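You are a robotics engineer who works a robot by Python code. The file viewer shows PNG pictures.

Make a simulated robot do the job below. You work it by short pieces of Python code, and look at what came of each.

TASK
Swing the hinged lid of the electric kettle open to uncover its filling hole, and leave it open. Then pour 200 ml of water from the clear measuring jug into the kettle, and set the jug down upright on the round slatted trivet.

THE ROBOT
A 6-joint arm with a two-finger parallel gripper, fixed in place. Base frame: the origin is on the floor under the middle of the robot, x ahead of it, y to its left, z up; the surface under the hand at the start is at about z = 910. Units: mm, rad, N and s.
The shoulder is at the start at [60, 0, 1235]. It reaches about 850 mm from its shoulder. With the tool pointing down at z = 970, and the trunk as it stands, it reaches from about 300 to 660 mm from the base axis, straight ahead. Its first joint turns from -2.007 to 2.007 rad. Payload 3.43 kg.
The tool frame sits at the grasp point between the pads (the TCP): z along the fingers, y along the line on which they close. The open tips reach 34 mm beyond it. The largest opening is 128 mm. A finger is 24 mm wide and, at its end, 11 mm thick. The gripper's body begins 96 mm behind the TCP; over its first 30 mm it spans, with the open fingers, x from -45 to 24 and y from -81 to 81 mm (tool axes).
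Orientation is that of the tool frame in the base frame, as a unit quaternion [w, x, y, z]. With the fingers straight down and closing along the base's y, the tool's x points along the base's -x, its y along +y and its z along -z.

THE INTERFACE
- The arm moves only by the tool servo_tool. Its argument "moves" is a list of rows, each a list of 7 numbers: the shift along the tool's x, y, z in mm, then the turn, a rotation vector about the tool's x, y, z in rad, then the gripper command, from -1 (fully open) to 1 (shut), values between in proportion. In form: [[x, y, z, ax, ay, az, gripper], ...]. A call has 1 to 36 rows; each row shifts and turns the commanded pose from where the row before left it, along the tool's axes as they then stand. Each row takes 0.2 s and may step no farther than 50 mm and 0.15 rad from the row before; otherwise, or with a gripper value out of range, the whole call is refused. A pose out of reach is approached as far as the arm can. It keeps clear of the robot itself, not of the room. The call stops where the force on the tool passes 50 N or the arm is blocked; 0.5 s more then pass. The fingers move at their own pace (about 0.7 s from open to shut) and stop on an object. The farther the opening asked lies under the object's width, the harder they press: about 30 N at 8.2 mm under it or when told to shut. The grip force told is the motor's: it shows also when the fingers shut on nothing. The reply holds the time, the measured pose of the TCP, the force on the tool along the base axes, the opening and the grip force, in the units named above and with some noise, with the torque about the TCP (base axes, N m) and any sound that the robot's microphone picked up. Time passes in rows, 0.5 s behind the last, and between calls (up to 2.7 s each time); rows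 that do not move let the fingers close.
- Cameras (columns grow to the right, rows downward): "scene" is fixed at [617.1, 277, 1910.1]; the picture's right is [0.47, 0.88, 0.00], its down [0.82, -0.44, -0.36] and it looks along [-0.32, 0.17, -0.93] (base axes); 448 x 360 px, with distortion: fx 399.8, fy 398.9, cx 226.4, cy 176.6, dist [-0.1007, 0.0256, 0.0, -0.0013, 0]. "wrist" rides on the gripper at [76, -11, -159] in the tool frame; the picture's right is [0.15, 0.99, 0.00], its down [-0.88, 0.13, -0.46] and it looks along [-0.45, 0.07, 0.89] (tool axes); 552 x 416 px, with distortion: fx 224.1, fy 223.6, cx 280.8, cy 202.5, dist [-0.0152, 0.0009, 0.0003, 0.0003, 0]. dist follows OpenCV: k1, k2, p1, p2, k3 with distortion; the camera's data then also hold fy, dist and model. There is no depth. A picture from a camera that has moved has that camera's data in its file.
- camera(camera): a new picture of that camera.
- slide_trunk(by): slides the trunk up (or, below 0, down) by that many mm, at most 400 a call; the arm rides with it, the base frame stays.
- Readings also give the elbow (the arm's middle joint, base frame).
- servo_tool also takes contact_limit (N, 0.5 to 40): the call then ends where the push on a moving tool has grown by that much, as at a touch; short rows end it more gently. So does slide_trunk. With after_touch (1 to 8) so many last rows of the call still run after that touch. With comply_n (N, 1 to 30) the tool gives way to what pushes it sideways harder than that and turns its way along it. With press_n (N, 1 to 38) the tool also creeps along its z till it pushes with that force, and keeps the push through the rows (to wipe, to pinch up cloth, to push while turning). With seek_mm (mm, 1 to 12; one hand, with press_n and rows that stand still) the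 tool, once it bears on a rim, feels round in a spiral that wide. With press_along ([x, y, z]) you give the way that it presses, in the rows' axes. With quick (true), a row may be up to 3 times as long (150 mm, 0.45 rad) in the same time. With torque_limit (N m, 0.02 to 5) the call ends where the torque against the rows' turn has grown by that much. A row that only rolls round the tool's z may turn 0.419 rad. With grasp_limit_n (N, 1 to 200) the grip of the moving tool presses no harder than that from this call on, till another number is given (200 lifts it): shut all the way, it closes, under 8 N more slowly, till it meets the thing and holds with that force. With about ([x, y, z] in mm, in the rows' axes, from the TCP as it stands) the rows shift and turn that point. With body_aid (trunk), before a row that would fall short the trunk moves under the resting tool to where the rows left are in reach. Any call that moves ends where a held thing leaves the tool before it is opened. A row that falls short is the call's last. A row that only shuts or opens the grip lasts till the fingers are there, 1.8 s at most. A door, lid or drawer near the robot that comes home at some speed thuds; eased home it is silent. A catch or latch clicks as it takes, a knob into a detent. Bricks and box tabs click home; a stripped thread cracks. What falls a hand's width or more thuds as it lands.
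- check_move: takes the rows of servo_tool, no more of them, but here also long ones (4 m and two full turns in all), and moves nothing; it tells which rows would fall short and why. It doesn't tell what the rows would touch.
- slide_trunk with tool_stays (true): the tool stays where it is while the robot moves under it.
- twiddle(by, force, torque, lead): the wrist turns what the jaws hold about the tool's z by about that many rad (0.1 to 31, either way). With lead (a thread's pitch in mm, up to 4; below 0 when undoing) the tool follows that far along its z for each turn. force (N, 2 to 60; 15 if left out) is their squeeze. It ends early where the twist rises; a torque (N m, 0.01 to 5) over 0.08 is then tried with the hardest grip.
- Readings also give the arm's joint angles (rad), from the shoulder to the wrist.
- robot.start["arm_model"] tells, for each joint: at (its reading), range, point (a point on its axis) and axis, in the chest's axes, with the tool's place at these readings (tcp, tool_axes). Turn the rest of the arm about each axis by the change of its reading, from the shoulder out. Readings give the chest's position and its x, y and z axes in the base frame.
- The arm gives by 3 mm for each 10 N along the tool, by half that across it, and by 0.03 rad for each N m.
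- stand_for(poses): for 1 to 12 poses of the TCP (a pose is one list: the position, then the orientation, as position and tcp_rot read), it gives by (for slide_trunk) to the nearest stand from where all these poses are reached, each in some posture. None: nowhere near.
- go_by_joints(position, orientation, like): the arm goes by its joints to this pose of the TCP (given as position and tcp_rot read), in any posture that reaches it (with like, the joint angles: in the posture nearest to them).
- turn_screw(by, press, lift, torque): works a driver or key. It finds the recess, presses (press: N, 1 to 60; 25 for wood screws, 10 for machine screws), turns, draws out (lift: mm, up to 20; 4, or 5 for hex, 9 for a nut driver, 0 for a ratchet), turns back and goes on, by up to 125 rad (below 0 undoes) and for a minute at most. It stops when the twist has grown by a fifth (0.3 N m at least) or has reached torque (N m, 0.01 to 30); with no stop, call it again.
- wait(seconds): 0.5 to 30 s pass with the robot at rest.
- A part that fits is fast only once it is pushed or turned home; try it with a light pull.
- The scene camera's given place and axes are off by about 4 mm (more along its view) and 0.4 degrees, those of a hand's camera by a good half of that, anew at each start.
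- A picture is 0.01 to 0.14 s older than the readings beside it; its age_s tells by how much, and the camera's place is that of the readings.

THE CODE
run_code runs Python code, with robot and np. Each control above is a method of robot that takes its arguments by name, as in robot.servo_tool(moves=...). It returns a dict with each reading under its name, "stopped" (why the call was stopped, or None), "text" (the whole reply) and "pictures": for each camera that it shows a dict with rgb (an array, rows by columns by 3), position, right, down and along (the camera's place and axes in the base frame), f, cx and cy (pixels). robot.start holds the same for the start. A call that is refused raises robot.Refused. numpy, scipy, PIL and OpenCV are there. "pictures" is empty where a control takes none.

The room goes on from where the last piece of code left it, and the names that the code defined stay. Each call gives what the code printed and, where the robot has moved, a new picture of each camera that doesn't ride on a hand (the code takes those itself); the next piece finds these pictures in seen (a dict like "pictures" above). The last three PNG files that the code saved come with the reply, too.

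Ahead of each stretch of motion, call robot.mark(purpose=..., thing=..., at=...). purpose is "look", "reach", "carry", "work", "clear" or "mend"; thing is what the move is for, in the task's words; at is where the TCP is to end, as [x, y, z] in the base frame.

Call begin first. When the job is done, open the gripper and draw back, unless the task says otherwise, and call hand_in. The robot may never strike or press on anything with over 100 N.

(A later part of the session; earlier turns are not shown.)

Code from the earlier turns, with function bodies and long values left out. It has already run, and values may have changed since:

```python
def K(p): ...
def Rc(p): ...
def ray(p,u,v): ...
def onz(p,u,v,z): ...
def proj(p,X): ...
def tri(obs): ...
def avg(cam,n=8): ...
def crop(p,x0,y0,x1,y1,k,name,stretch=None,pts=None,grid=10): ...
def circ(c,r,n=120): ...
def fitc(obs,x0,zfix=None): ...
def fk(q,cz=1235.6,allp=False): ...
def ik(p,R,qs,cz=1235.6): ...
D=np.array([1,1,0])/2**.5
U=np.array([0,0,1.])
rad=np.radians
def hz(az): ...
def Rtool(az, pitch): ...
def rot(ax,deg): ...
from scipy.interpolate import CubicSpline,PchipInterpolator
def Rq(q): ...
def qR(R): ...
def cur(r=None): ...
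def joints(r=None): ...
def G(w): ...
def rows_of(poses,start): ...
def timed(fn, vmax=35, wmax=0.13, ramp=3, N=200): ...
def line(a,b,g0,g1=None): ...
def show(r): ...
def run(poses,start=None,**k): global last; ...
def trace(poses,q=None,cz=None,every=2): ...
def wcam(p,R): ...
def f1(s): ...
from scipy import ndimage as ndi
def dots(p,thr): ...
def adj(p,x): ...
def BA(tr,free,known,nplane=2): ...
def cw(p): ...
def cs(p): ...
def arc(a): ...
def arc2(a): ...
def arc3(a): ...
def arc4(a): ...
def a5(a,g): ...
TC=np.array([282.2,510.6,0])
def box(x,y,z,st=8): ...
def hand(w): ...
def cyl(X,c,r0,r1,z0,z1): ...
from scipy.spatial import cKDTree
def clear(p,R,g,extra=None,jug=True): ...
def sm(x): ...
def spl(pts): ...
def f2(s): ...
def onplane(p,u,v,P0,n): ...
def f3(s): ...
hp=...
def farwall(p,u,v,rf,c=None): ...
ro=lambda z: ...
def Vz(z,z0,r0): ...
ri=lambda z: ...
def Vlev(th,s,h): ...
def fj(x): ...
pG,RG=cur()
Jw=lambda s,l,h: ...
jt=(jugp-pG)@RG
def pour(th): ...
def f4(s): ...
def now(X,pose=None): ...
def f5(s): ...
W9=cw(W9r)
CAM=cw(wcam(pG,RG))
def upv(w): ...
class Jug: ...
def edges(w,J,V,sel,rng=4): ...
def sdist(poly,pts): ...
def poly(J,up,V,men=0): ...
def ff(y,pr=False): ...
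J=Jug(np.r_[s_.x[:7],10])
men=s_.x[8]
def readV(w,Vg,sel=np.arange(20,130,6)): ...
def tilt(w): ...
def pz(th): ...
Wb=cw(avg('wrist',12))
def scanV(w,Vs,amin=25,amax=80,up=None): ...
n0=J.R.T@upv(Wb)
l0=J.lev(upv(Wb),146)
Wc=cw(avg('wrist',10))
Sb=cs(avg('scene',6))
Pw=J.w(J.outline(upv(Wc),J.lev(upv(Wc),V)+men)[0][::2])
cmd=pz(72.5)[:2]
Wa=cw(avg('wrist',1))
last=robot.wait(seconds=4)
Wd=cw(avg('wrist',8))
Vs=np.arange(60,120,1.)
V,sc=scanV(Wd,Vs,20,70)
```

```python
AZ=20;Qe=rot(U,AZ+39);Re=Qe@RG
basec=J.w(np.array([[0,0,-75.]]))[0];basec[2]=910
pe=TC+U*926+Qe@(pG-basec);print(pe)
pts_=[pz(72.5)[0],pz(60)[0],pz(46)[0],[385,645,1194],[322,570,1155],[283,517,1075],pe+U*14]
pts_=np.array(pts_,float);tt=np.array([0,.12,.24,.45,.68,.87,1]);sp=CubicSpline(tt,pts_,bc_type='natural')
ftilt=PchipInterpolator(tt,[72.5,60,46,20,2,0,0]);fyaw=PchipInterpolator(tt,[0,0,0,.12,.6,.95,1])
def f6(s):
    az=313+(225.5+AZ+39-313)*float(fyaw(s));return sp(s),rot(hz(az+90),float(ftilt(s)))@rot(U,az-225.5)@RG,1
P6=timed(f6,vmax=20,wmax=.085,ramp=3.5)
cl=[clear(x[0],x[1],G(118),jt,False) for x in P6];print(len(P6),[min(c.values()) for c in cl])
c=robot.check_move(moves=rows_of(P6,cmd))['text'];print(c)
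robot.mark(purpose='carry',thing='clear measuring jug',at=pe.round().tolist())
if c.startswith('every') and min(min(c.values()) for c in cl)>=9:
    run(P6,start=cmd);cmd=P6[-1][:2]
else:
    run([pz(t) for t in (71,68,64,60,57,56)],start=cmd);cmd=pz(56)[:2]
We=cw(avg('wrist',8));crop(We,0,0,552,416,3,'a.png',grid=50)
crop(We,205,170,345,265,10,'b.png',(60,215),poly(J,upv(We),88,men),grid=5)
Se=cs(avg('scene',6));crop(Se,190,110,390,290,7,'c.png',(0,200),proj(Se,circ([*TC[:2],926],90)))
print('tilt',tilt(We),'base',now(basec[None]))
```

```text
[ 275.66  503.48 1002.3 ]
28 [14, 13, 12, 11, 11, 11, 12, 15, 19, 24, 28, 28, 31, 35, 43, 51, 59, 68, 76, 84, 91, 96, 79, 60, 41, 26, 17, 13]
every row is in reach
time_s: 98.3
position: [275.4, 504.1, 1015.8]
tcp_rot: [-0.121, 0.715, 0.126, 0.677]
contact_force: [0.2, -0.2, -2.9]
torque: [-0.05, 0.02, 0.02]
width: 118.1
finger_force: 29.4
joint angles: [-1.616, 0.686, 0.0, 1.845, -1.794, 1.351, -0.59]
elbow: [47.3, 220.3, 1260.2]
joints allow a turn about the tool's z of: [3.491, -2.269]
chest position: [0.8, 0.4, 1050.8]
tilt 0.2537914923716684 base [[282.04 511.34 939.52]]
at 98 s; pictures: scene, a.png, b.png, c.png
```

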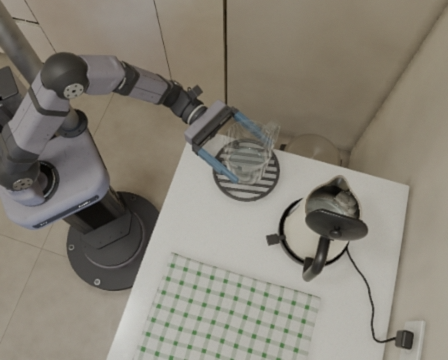

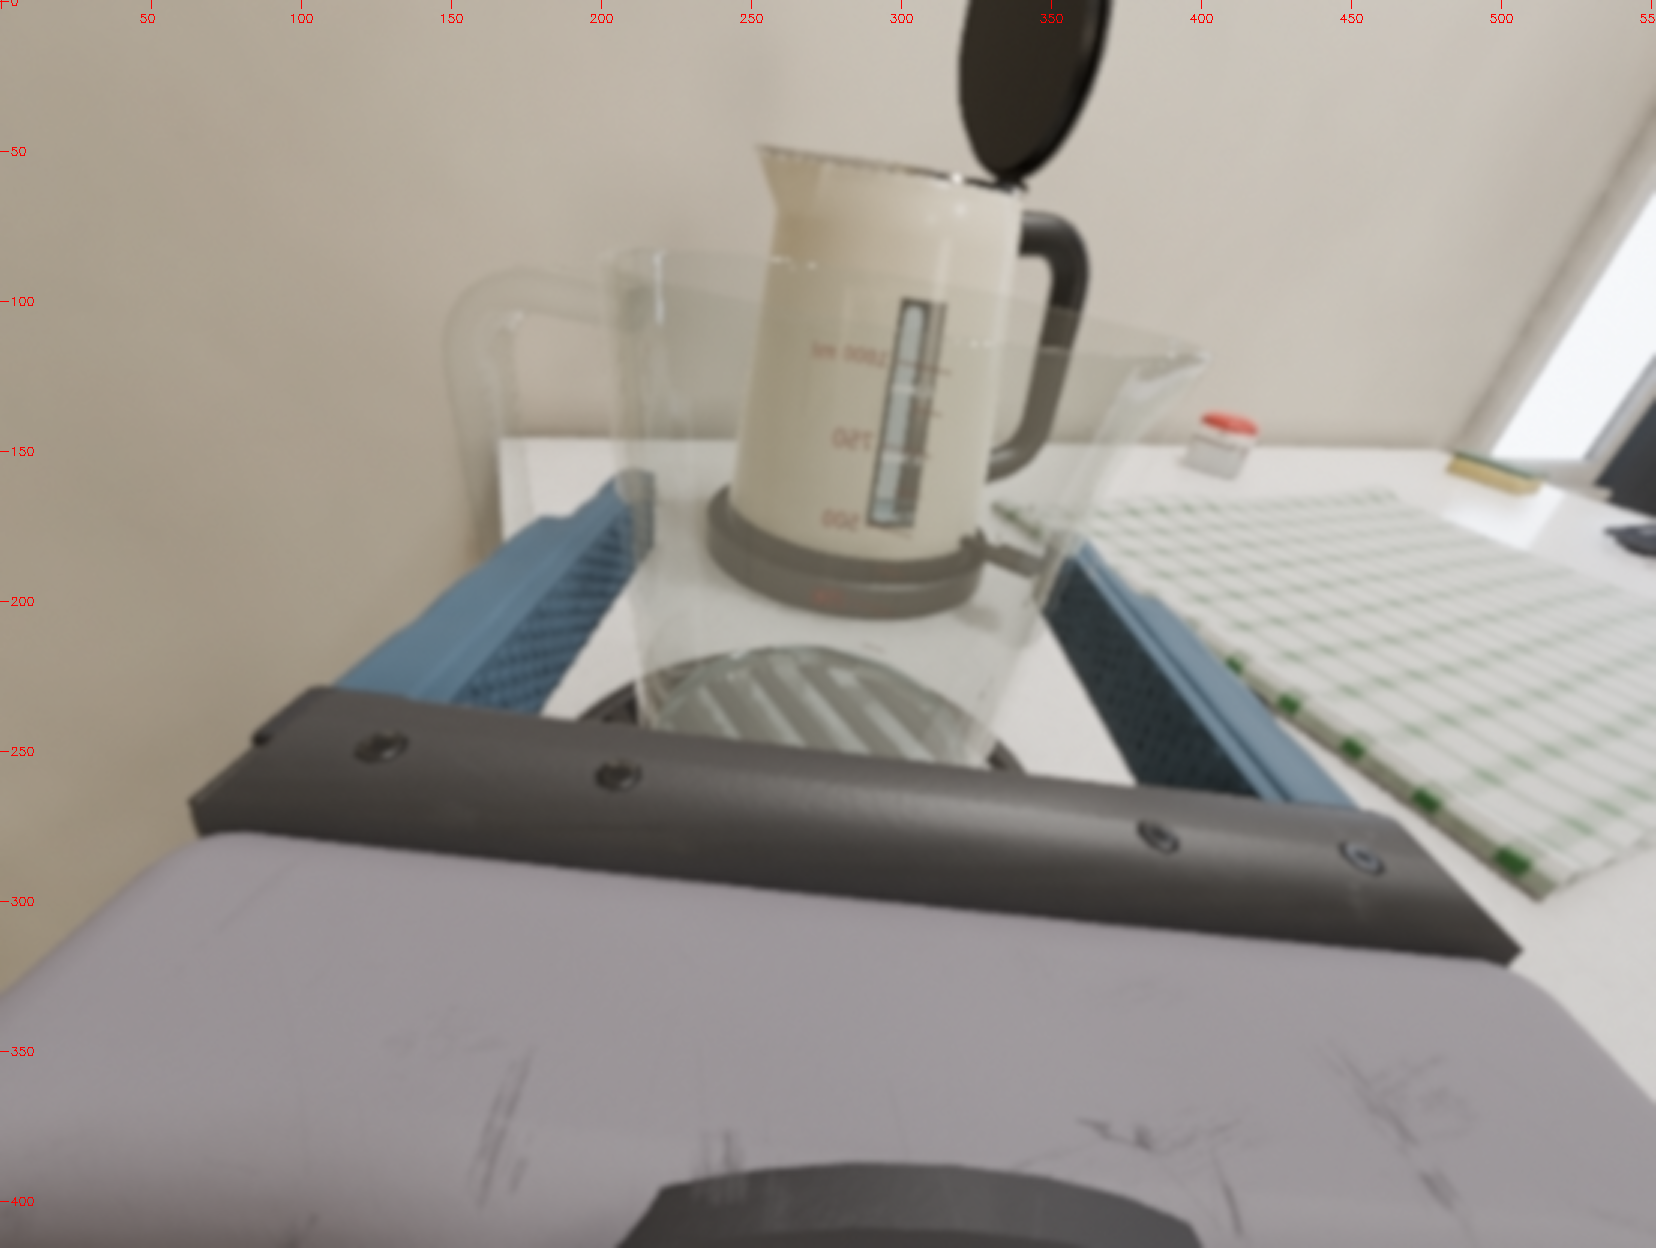

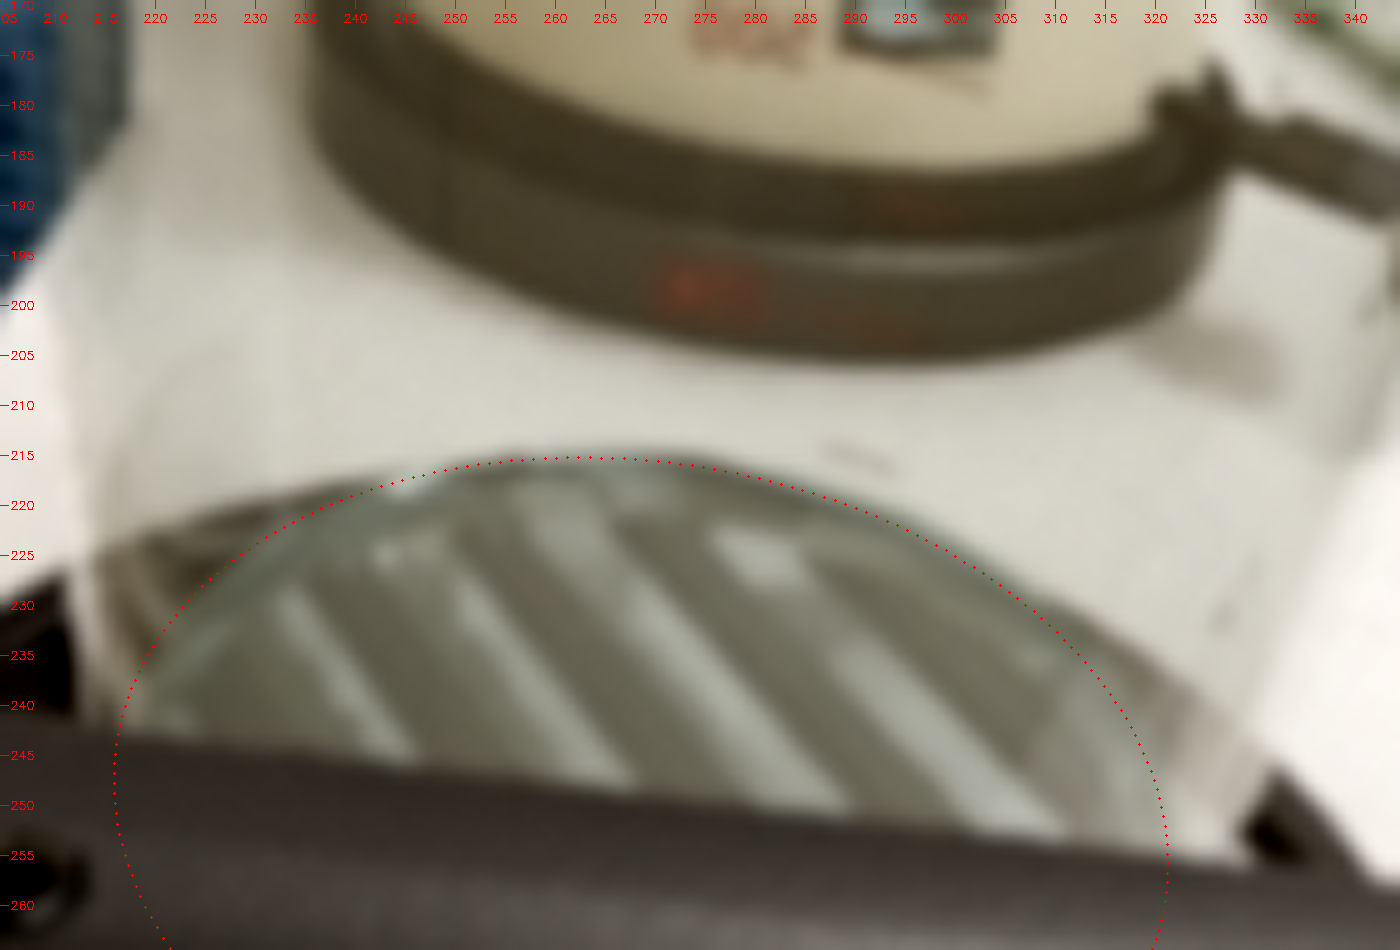

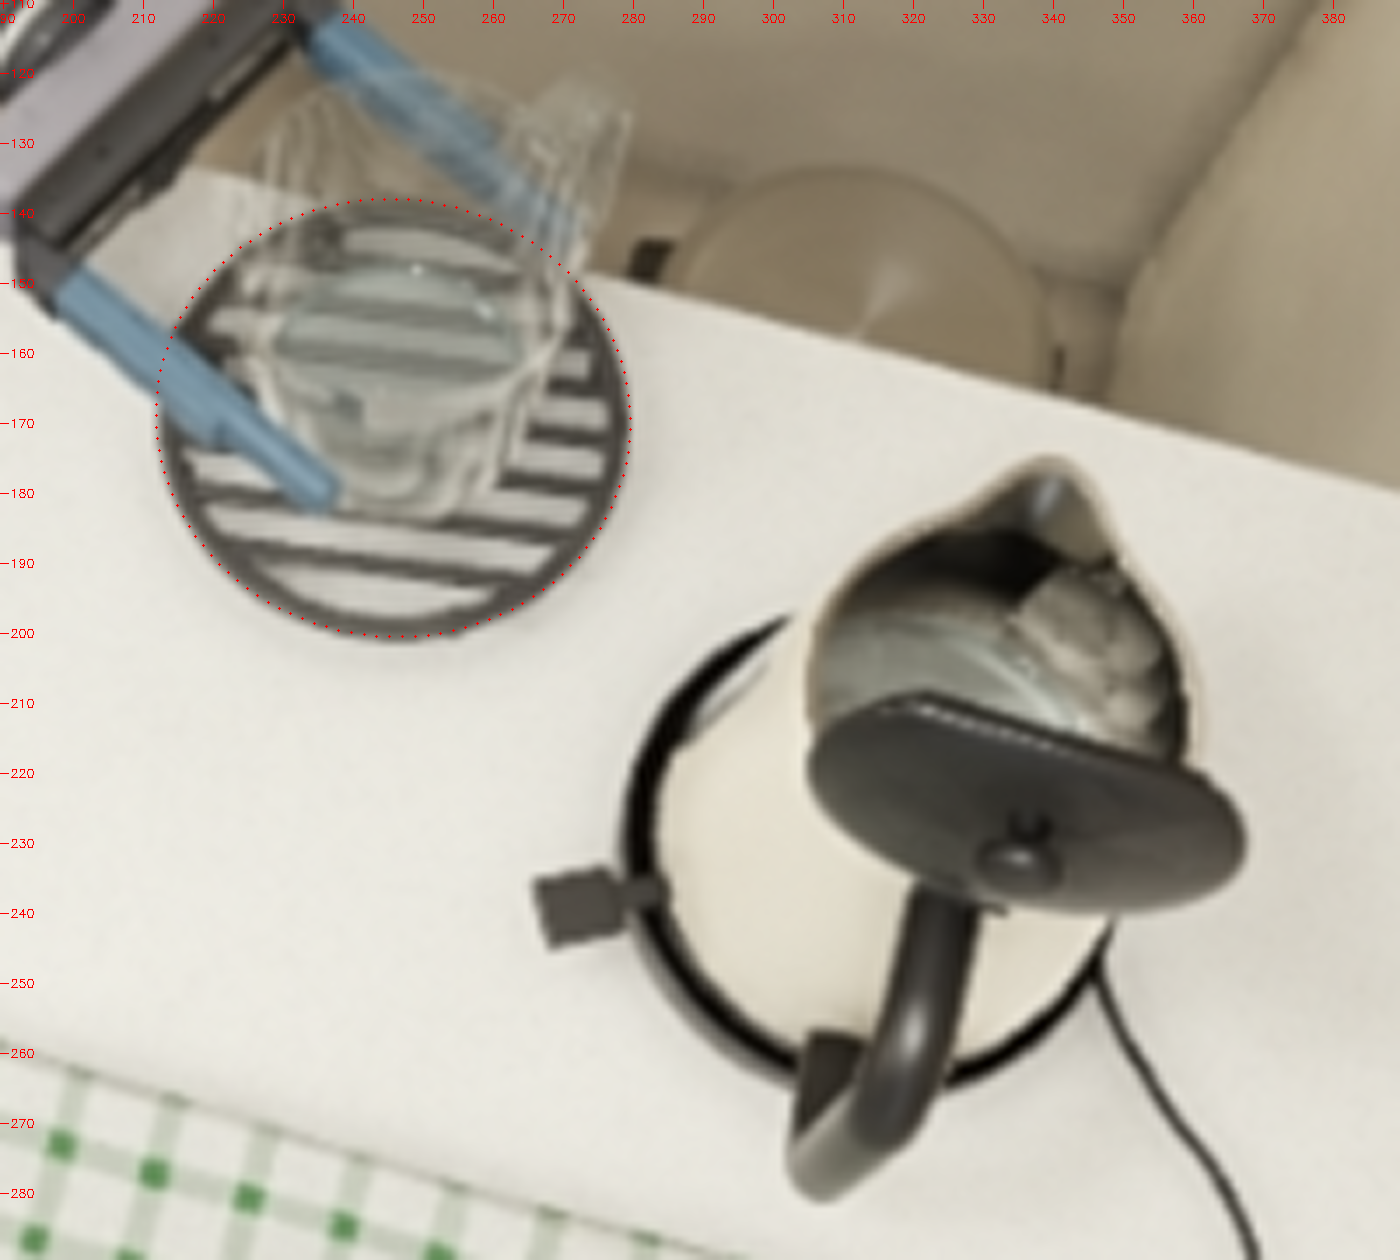

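```python
P7=[(cmd[0]-U*d,cmd[1],1) for d in (4,8,11,13,15,17,19,21)]
run(P7,start=cmd,contact_limit=4)
print('base',now(basec[None]))
Wf=cw(avg('wrist',8));crop(Wf,205,170,345,265,10,'b.png',(60,215),poly(J,upv(Wf),88,men),grid=5)
```

```text
time_s: 100.0
position: [274.8, 503.9, 1005.4]
tcp_rot: [-0.122, 0.714, 0.128, 0.678]
contact_force: [-0.1, 0.3, -0.5]
torque: [-0.05, -0.05, 0.02]
width: 118.1
finger_force: 29.6
joint angles: [-1.616, 0.717, 0.0, 1.843, -1.803, 1.358, -0.564]
elbow: [49.5, 223.6, 1250.9]
joints allow a turn about the tool's z of: [3.491, -2.443]
trunk travel left (down, up): [-731.0, 259.0]
chest position: [0.7, 0.3, 1050.8]
chest axes: [[1.0, 0.0, 0.0], [0.0, 1.0, -0.0001], [0.0, 0.0001, 1.0]]
stopped in row 6: the force on the tool changed by as much as was asked; the commanded pose now lies on the row's line, as far along as the tool got
base [[281.64 511.11 929.14]]
at 100 s; pictures: scene, b.png
```

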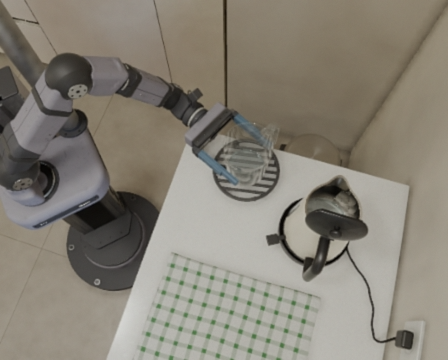

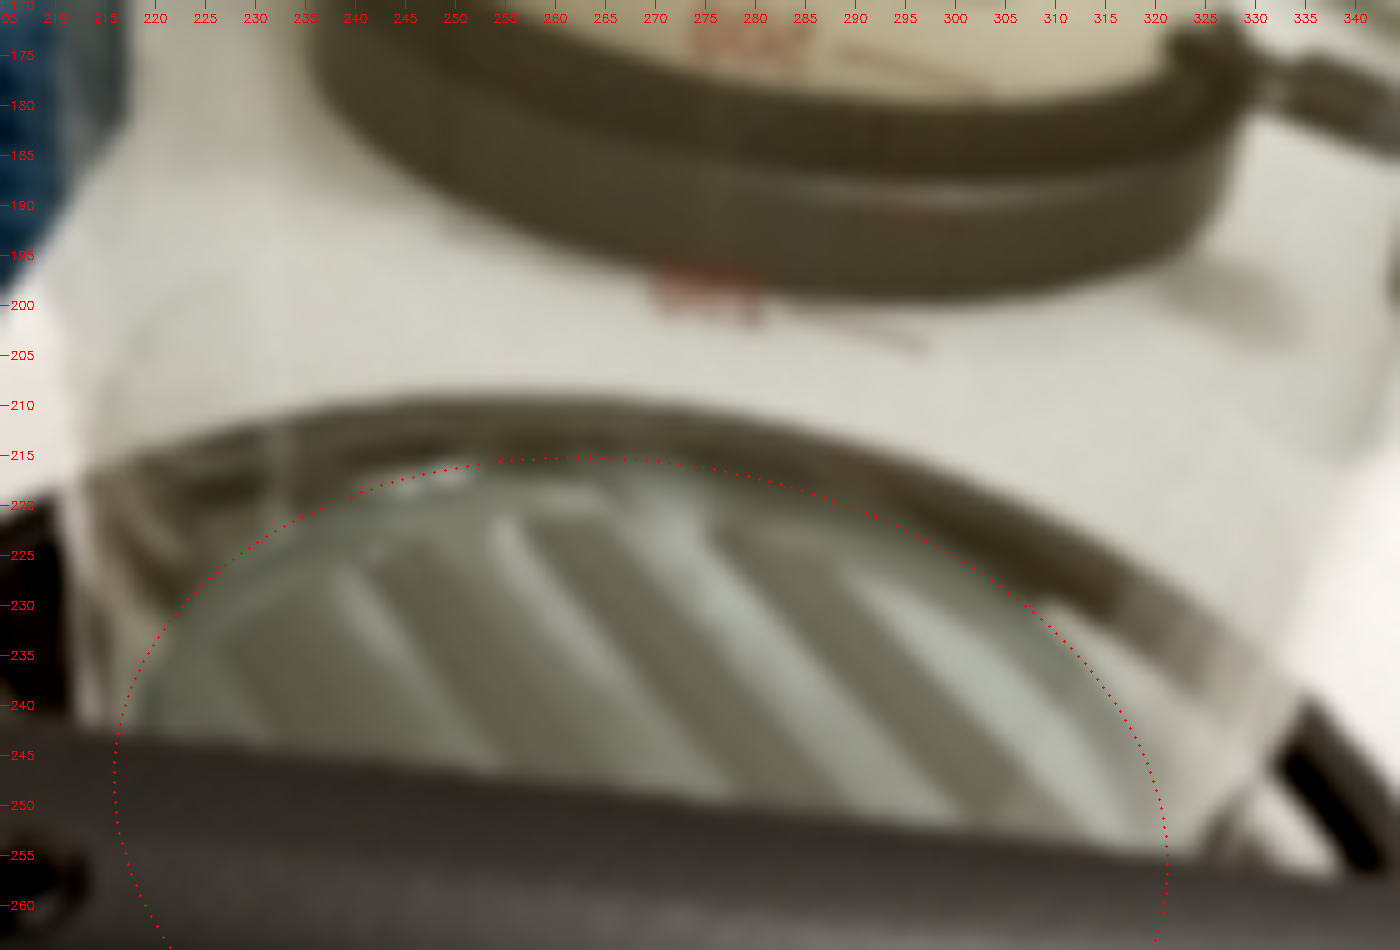

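```python
pa,Ra=cur();bk=-Ra[:,2]*[1,1,0];bk/=np.linalg.norm(bk)
P8=[(pa,Ra,-1)]*3+timed(lambda s:(pa+bk*130*s+U*35*max(0,(s-.5)/.5)**2,Ra,-1),vmax=22,ramp=3)
c=robot.check_move(moves=rows_of(P8,cur()))['text'];print(c)
if c.startswith('every'):
    robot.mark(purpose='clear',thing='clear measuring jug',at=P8[-1][0].round().tolist())
    run(P8)
Wg=cw(avg('wrist',10));crop(Wg,0,0,552,416,3,'a.png',grid=50)
mod=now(J.w(np.vstack([J.wall(J.H,np.linspace(-np.pi,np.pi,90),1),J.wall(J.lev(J.R[:,2],88)+men,np.linspace(-np.pi,np.pi,90))])),(pa,Ra))
crop(Wg,200,70,370,235,8,'b.png',(30,225),proj(Wg,mod))
Sg=cs(avg('scene',8));crop(Sg,150,100,430,340,6,'c.png',(0,210),grid=20)
```

```text
would fall short: row 10, 11, 12, 13 (row 10: the arm would meet the robot's body; short by 9.0 mm and 0.0 rad; no clear posture reaches the last pose from here; it does with the tool turned by [0.035, 0.017, 0.524] rad about the base axes; with body_aid the robot looks for a place from which the rows are in reach)
at 100 s; pictures: scene, a.png, b.png, c.png
```

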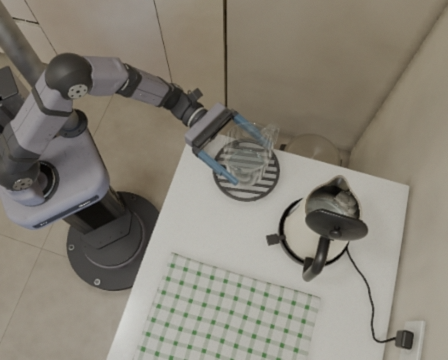

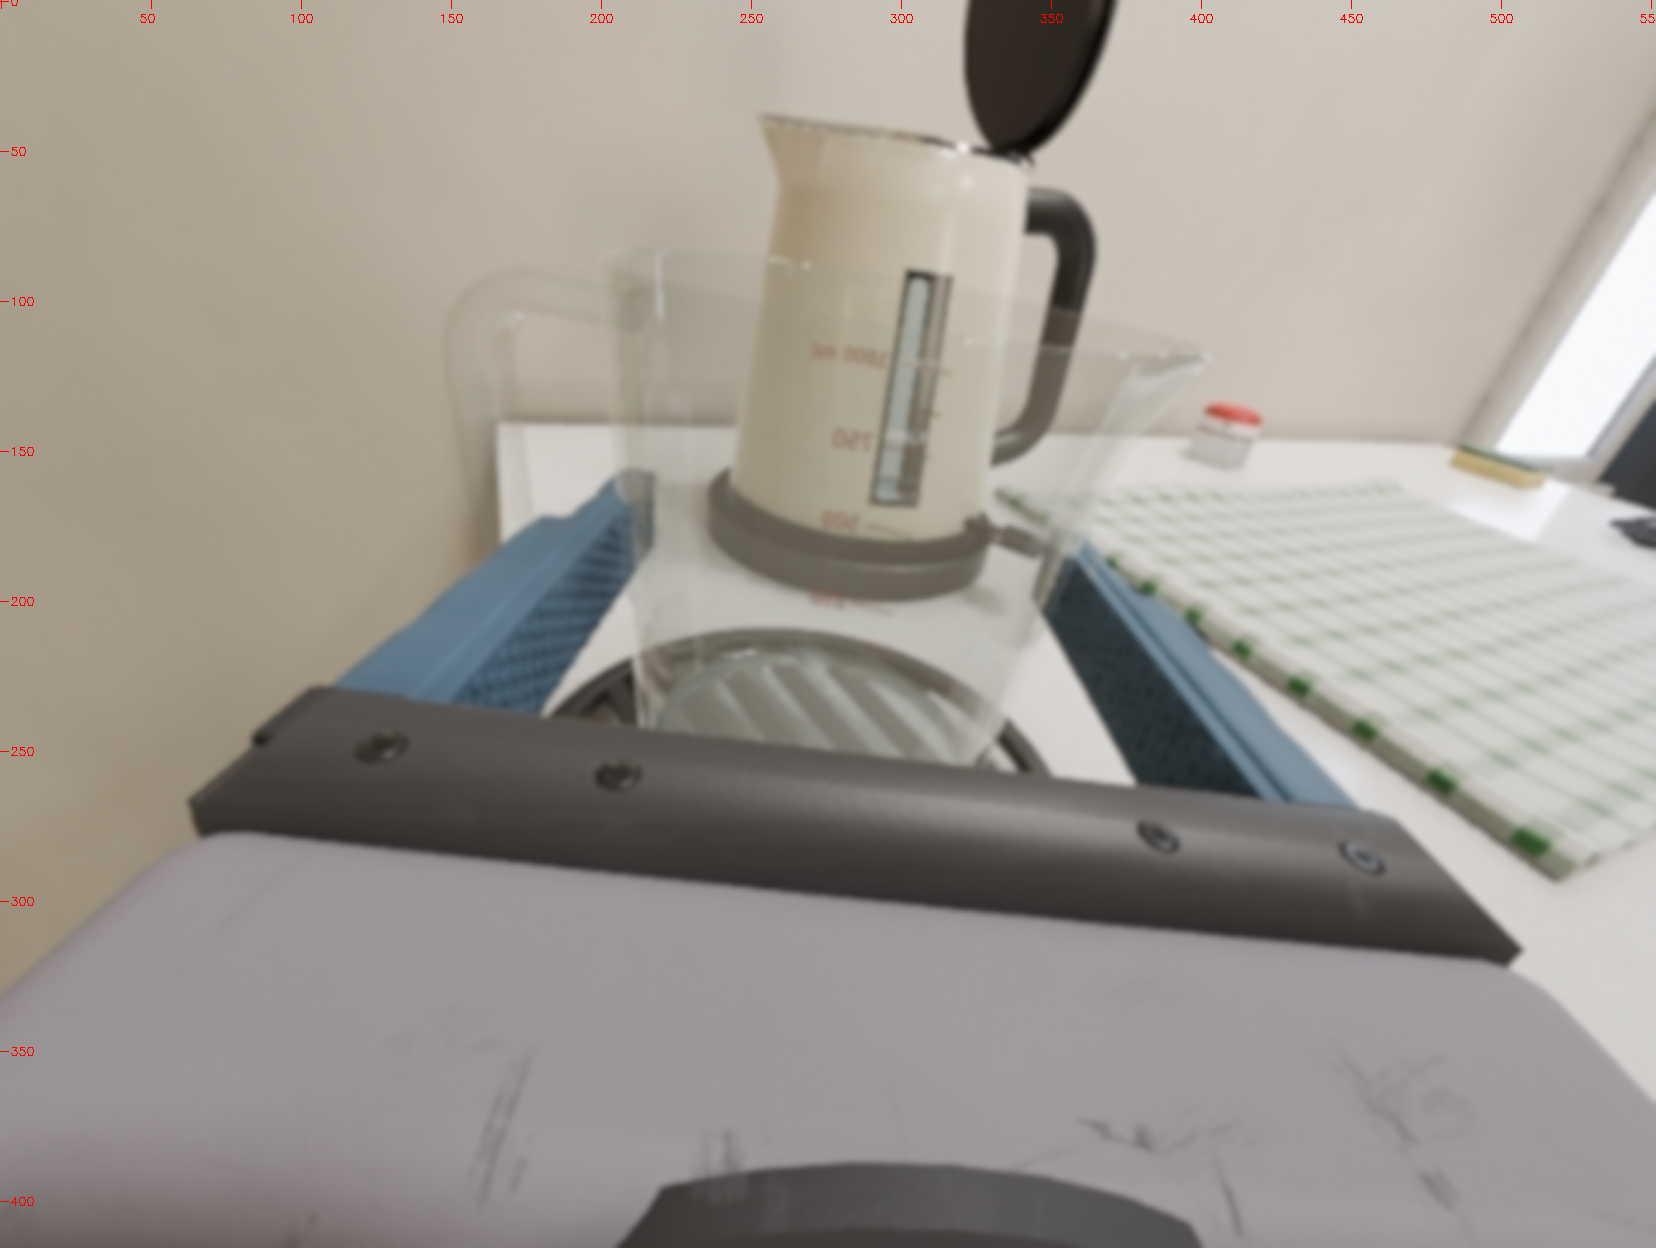

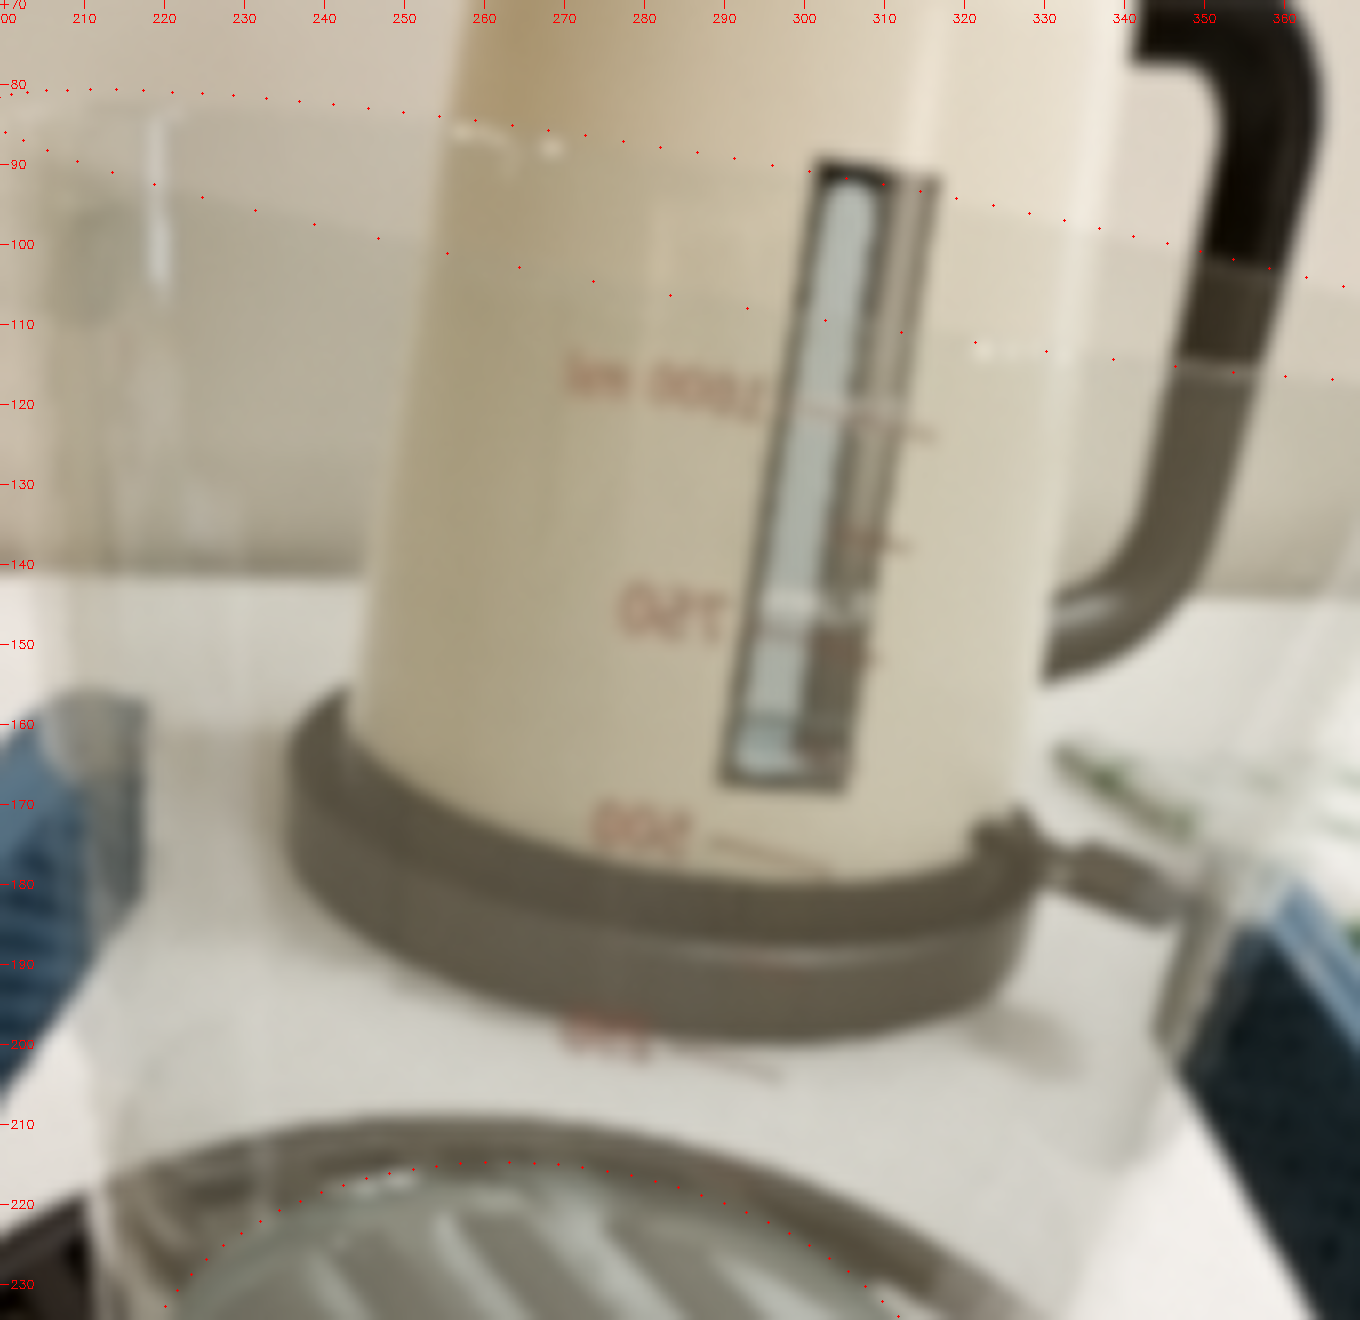

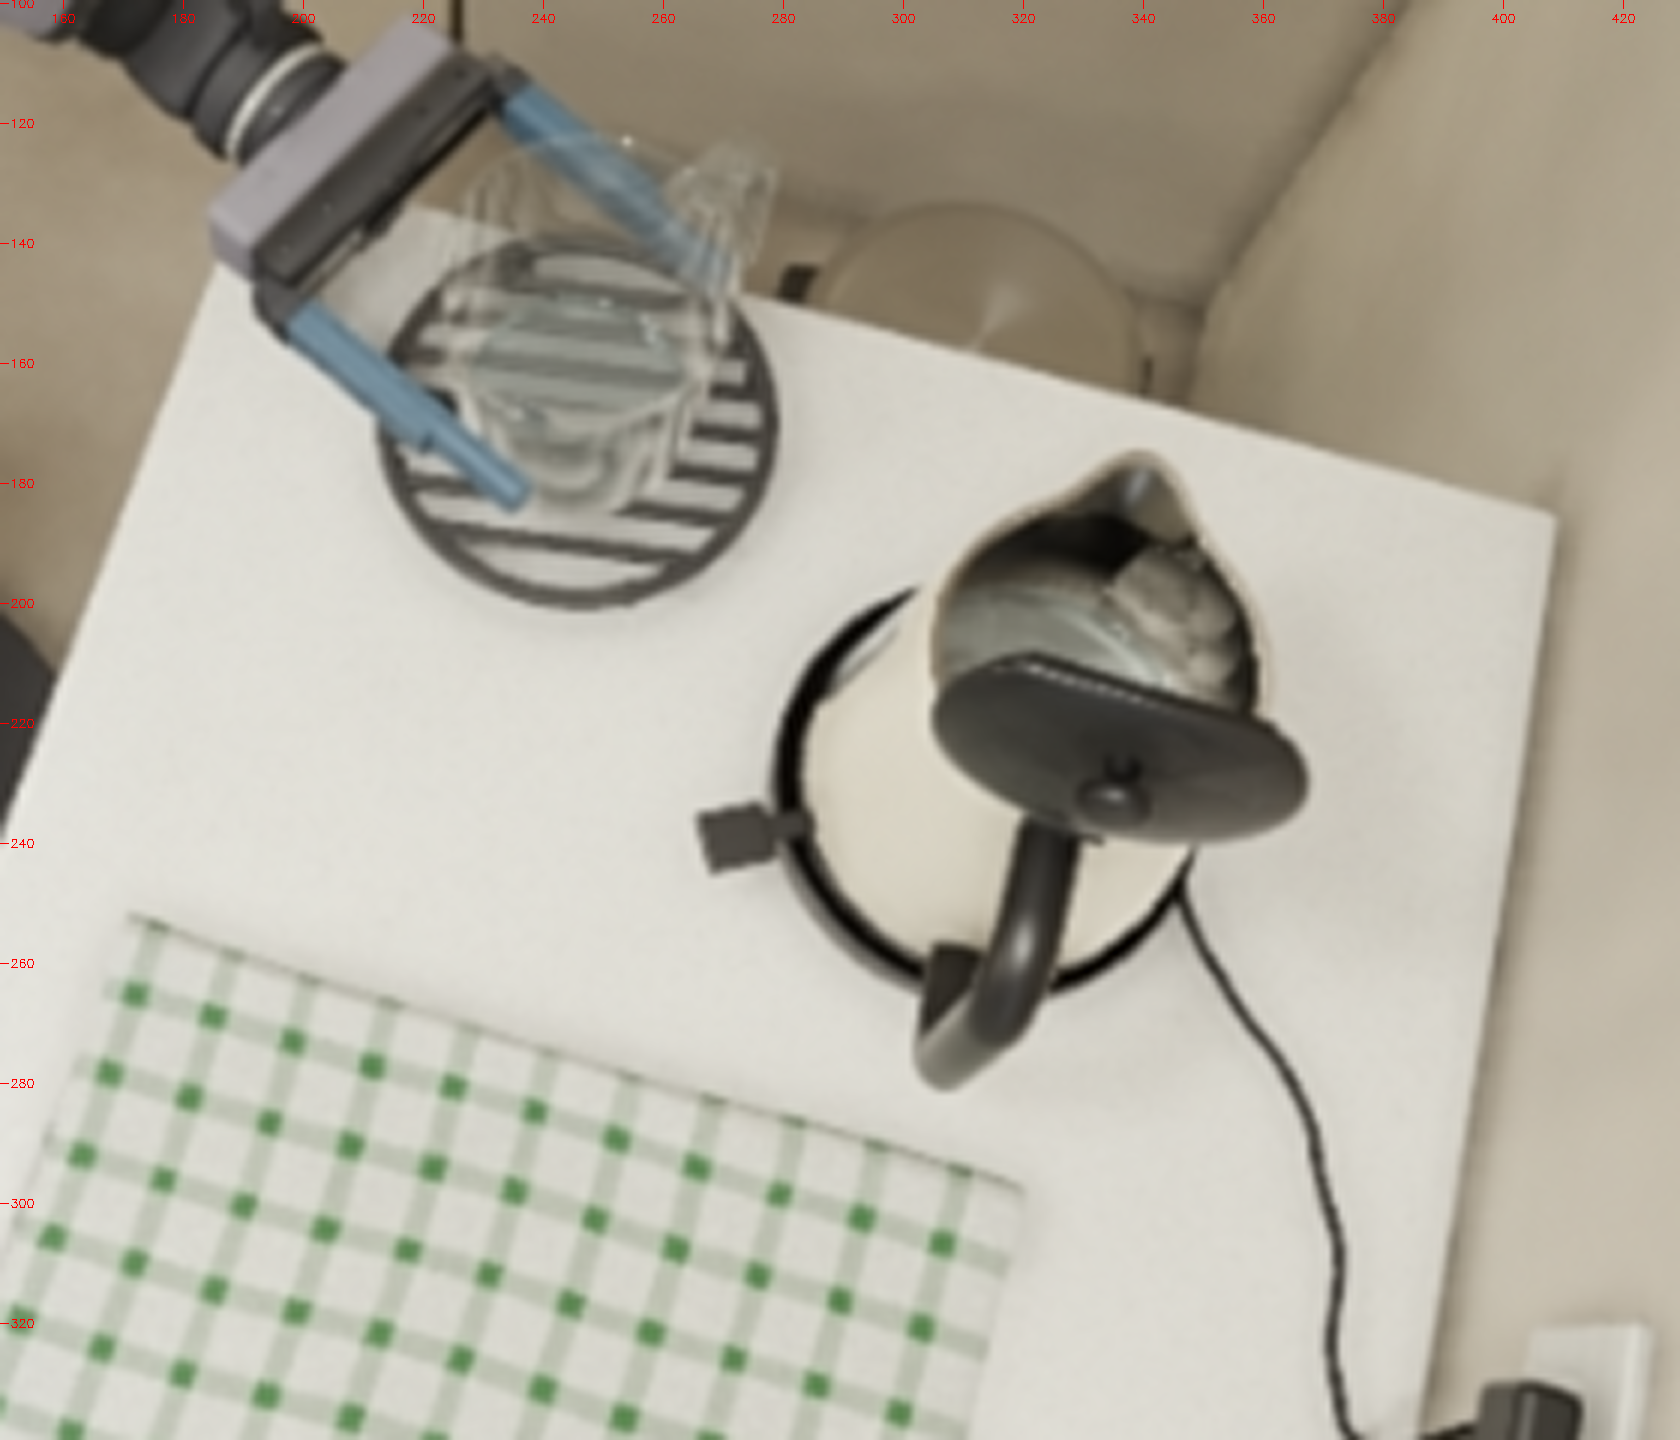

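```python
pa,Ra=cur();side=np.cross(U,-bk)
JP=now(np.vstack([J.w(np.vstack([J.wall(h,np.linspace(-np.pi,np.pi,120),3) for h in np.linspace(J.h0,J.H,50)])),hp+D*3]),(pa,Ra));JT=cKDTree(JP)
ts=[0,.25,.4,.6,1]
fb=PchipInterpolator(ts,[0,50,72,92,115]);fu=PchipInterpolator(ts,[0,0,10,55,155]);fp=PchipInterpolator(ts,[0,0,7,21,40])
def f8(s): return pa+bk*float(fb(s))+U*float(fu(s)),rot(side,float(fp(s)))@Ra,-1
P8=[(pa,Ra,-1)]*3+timed(f8,vmax=24,wmax=.1,ramp=3.5);trace(P8,every=2)
print([JT.query(p+hand(128)@R.T)[0].min().round() for p,R,g in P8])
print(robot.check_move(moves=rows_of(P8,cur()))['text'])
```

```text
0 [ 275.  504. 1005.] [-1.62  0.72  1.84 -1.8   1.36 -0.57] 0.0 dq 0.0 wrist [  40.  417. 1018.]
2 [ 275.  504. 1005.] [-1.62  0.72  1.84 -1.8   1.36 -0.57] 0.0 dq 0.0 wrist [  40.  417. 1018.]
4 [ 260.  499. 1005.] [-1.66  0.71  1.86 -1.77  1.38 -0.56] 0.0 dq 0.03 wrist [  25.  411. 1018.]
6 [ 223.  485. 1006.] [-1.75  0.68  1.9  -1.69  1.43 -0.55] 0.0 dq 0.05 wrist [ -12.  398. 1021.]
8 [ 201.  476. 1026.] [-1.79  0.51  1.91 -1.51  1.3  -0.74] 0.0 dq 0.11 wrist [ -28.  392. 1086.]
10 [ 188.  472. 1063.] [-1.79  0.35  1.84 -1.28  1.22 -1.03] 0.0 dq 0.15 wrist [ -26.  392. 1168.]
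12 [ 176.  467. 1106.] [-1.77  0.26  1.7  -1.05  1.23 -1.33] 0.0 dq 0.14 wrist [ -18.  395. 1248.]
14 [ 169.  465. 1145.] [-1.74  0.23  1.54 -0.88  1.31 -1.54] 0.0 dq 0.09 wrist [  -9.  399. 1310.]
16 [ 167.  464. 1160.] [-1.73  0.22  1.46 -0.83  1.35 -1.61] 0.0 dq 0.02 wrist [  -5.  400. 1331.]
[np.float64(3.0), np.float64(3.0), np.float64(3.0), np.float64(3.0), np.float64(3.0), np.float64(3.0), np.float64(9.0), np.float64(16.0), np.float64(21.0), np.float64(25.0), np.float64(28.0), np.float64(33.0), np.float64(44.0), np.float64(58.0), np.float64(70.0), np.float64(78.0), np.float64(82.0)]
every row is in reach
at 100 s; pictures: scene
```

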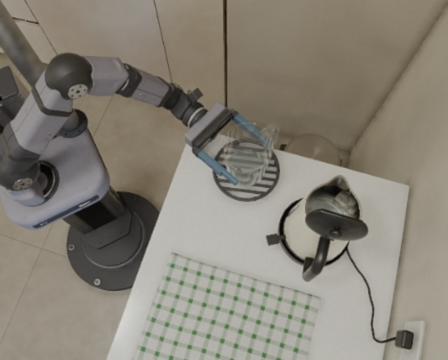

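```python
robot.mark(purpose='clear',thing='clear measuring jug',at=P8[-1][0].round().tolist())
run(P8)
Wg=cw(avg('wrist',10));crop(Wg,0,0,552,416,3,'a.png',grid=50)
mod=now(J.w(np.vstack([J.wall(J.H,np.linspace(-np.pi,np.pi,90),1),J.wall(J.lev(J.R[:,2],88)+men,np.linspace(-np.pi,np.pi,90))])),(pa,Ra))
crop(Wg,195,110,365,275,8,'b.png',(30,225),proj(Wg,mod))
Sg=cs(avg('scene',8));crop(Sg,150,100,430,340,6,'c.png',(0,210),proj(Sg,mod),grid=20)
```

```text
time_s: 104.0
position: [168.6, 463.5, 1160.5]
tcp_rot: [-0.069, 0.903, 0.162, 0.391]
contact_force: [0.2, 0.7, -0.4]
torque: [0.05, -0.01, -0.03]
width: 127.8
finger_force: 0.0
joint angles: [-1.728, 0.227, 0.0, 1.461, -0.824, 1.347, -1.62]
elbow: [43.1, 98.6, 1334.2]
joints allow a turn about the tool's z of: [4.538, -1.396]
chest position: [0.7, 0.2, 1050.8]
at 104 s; pictures: scene, a.png, b.png, c.png
```

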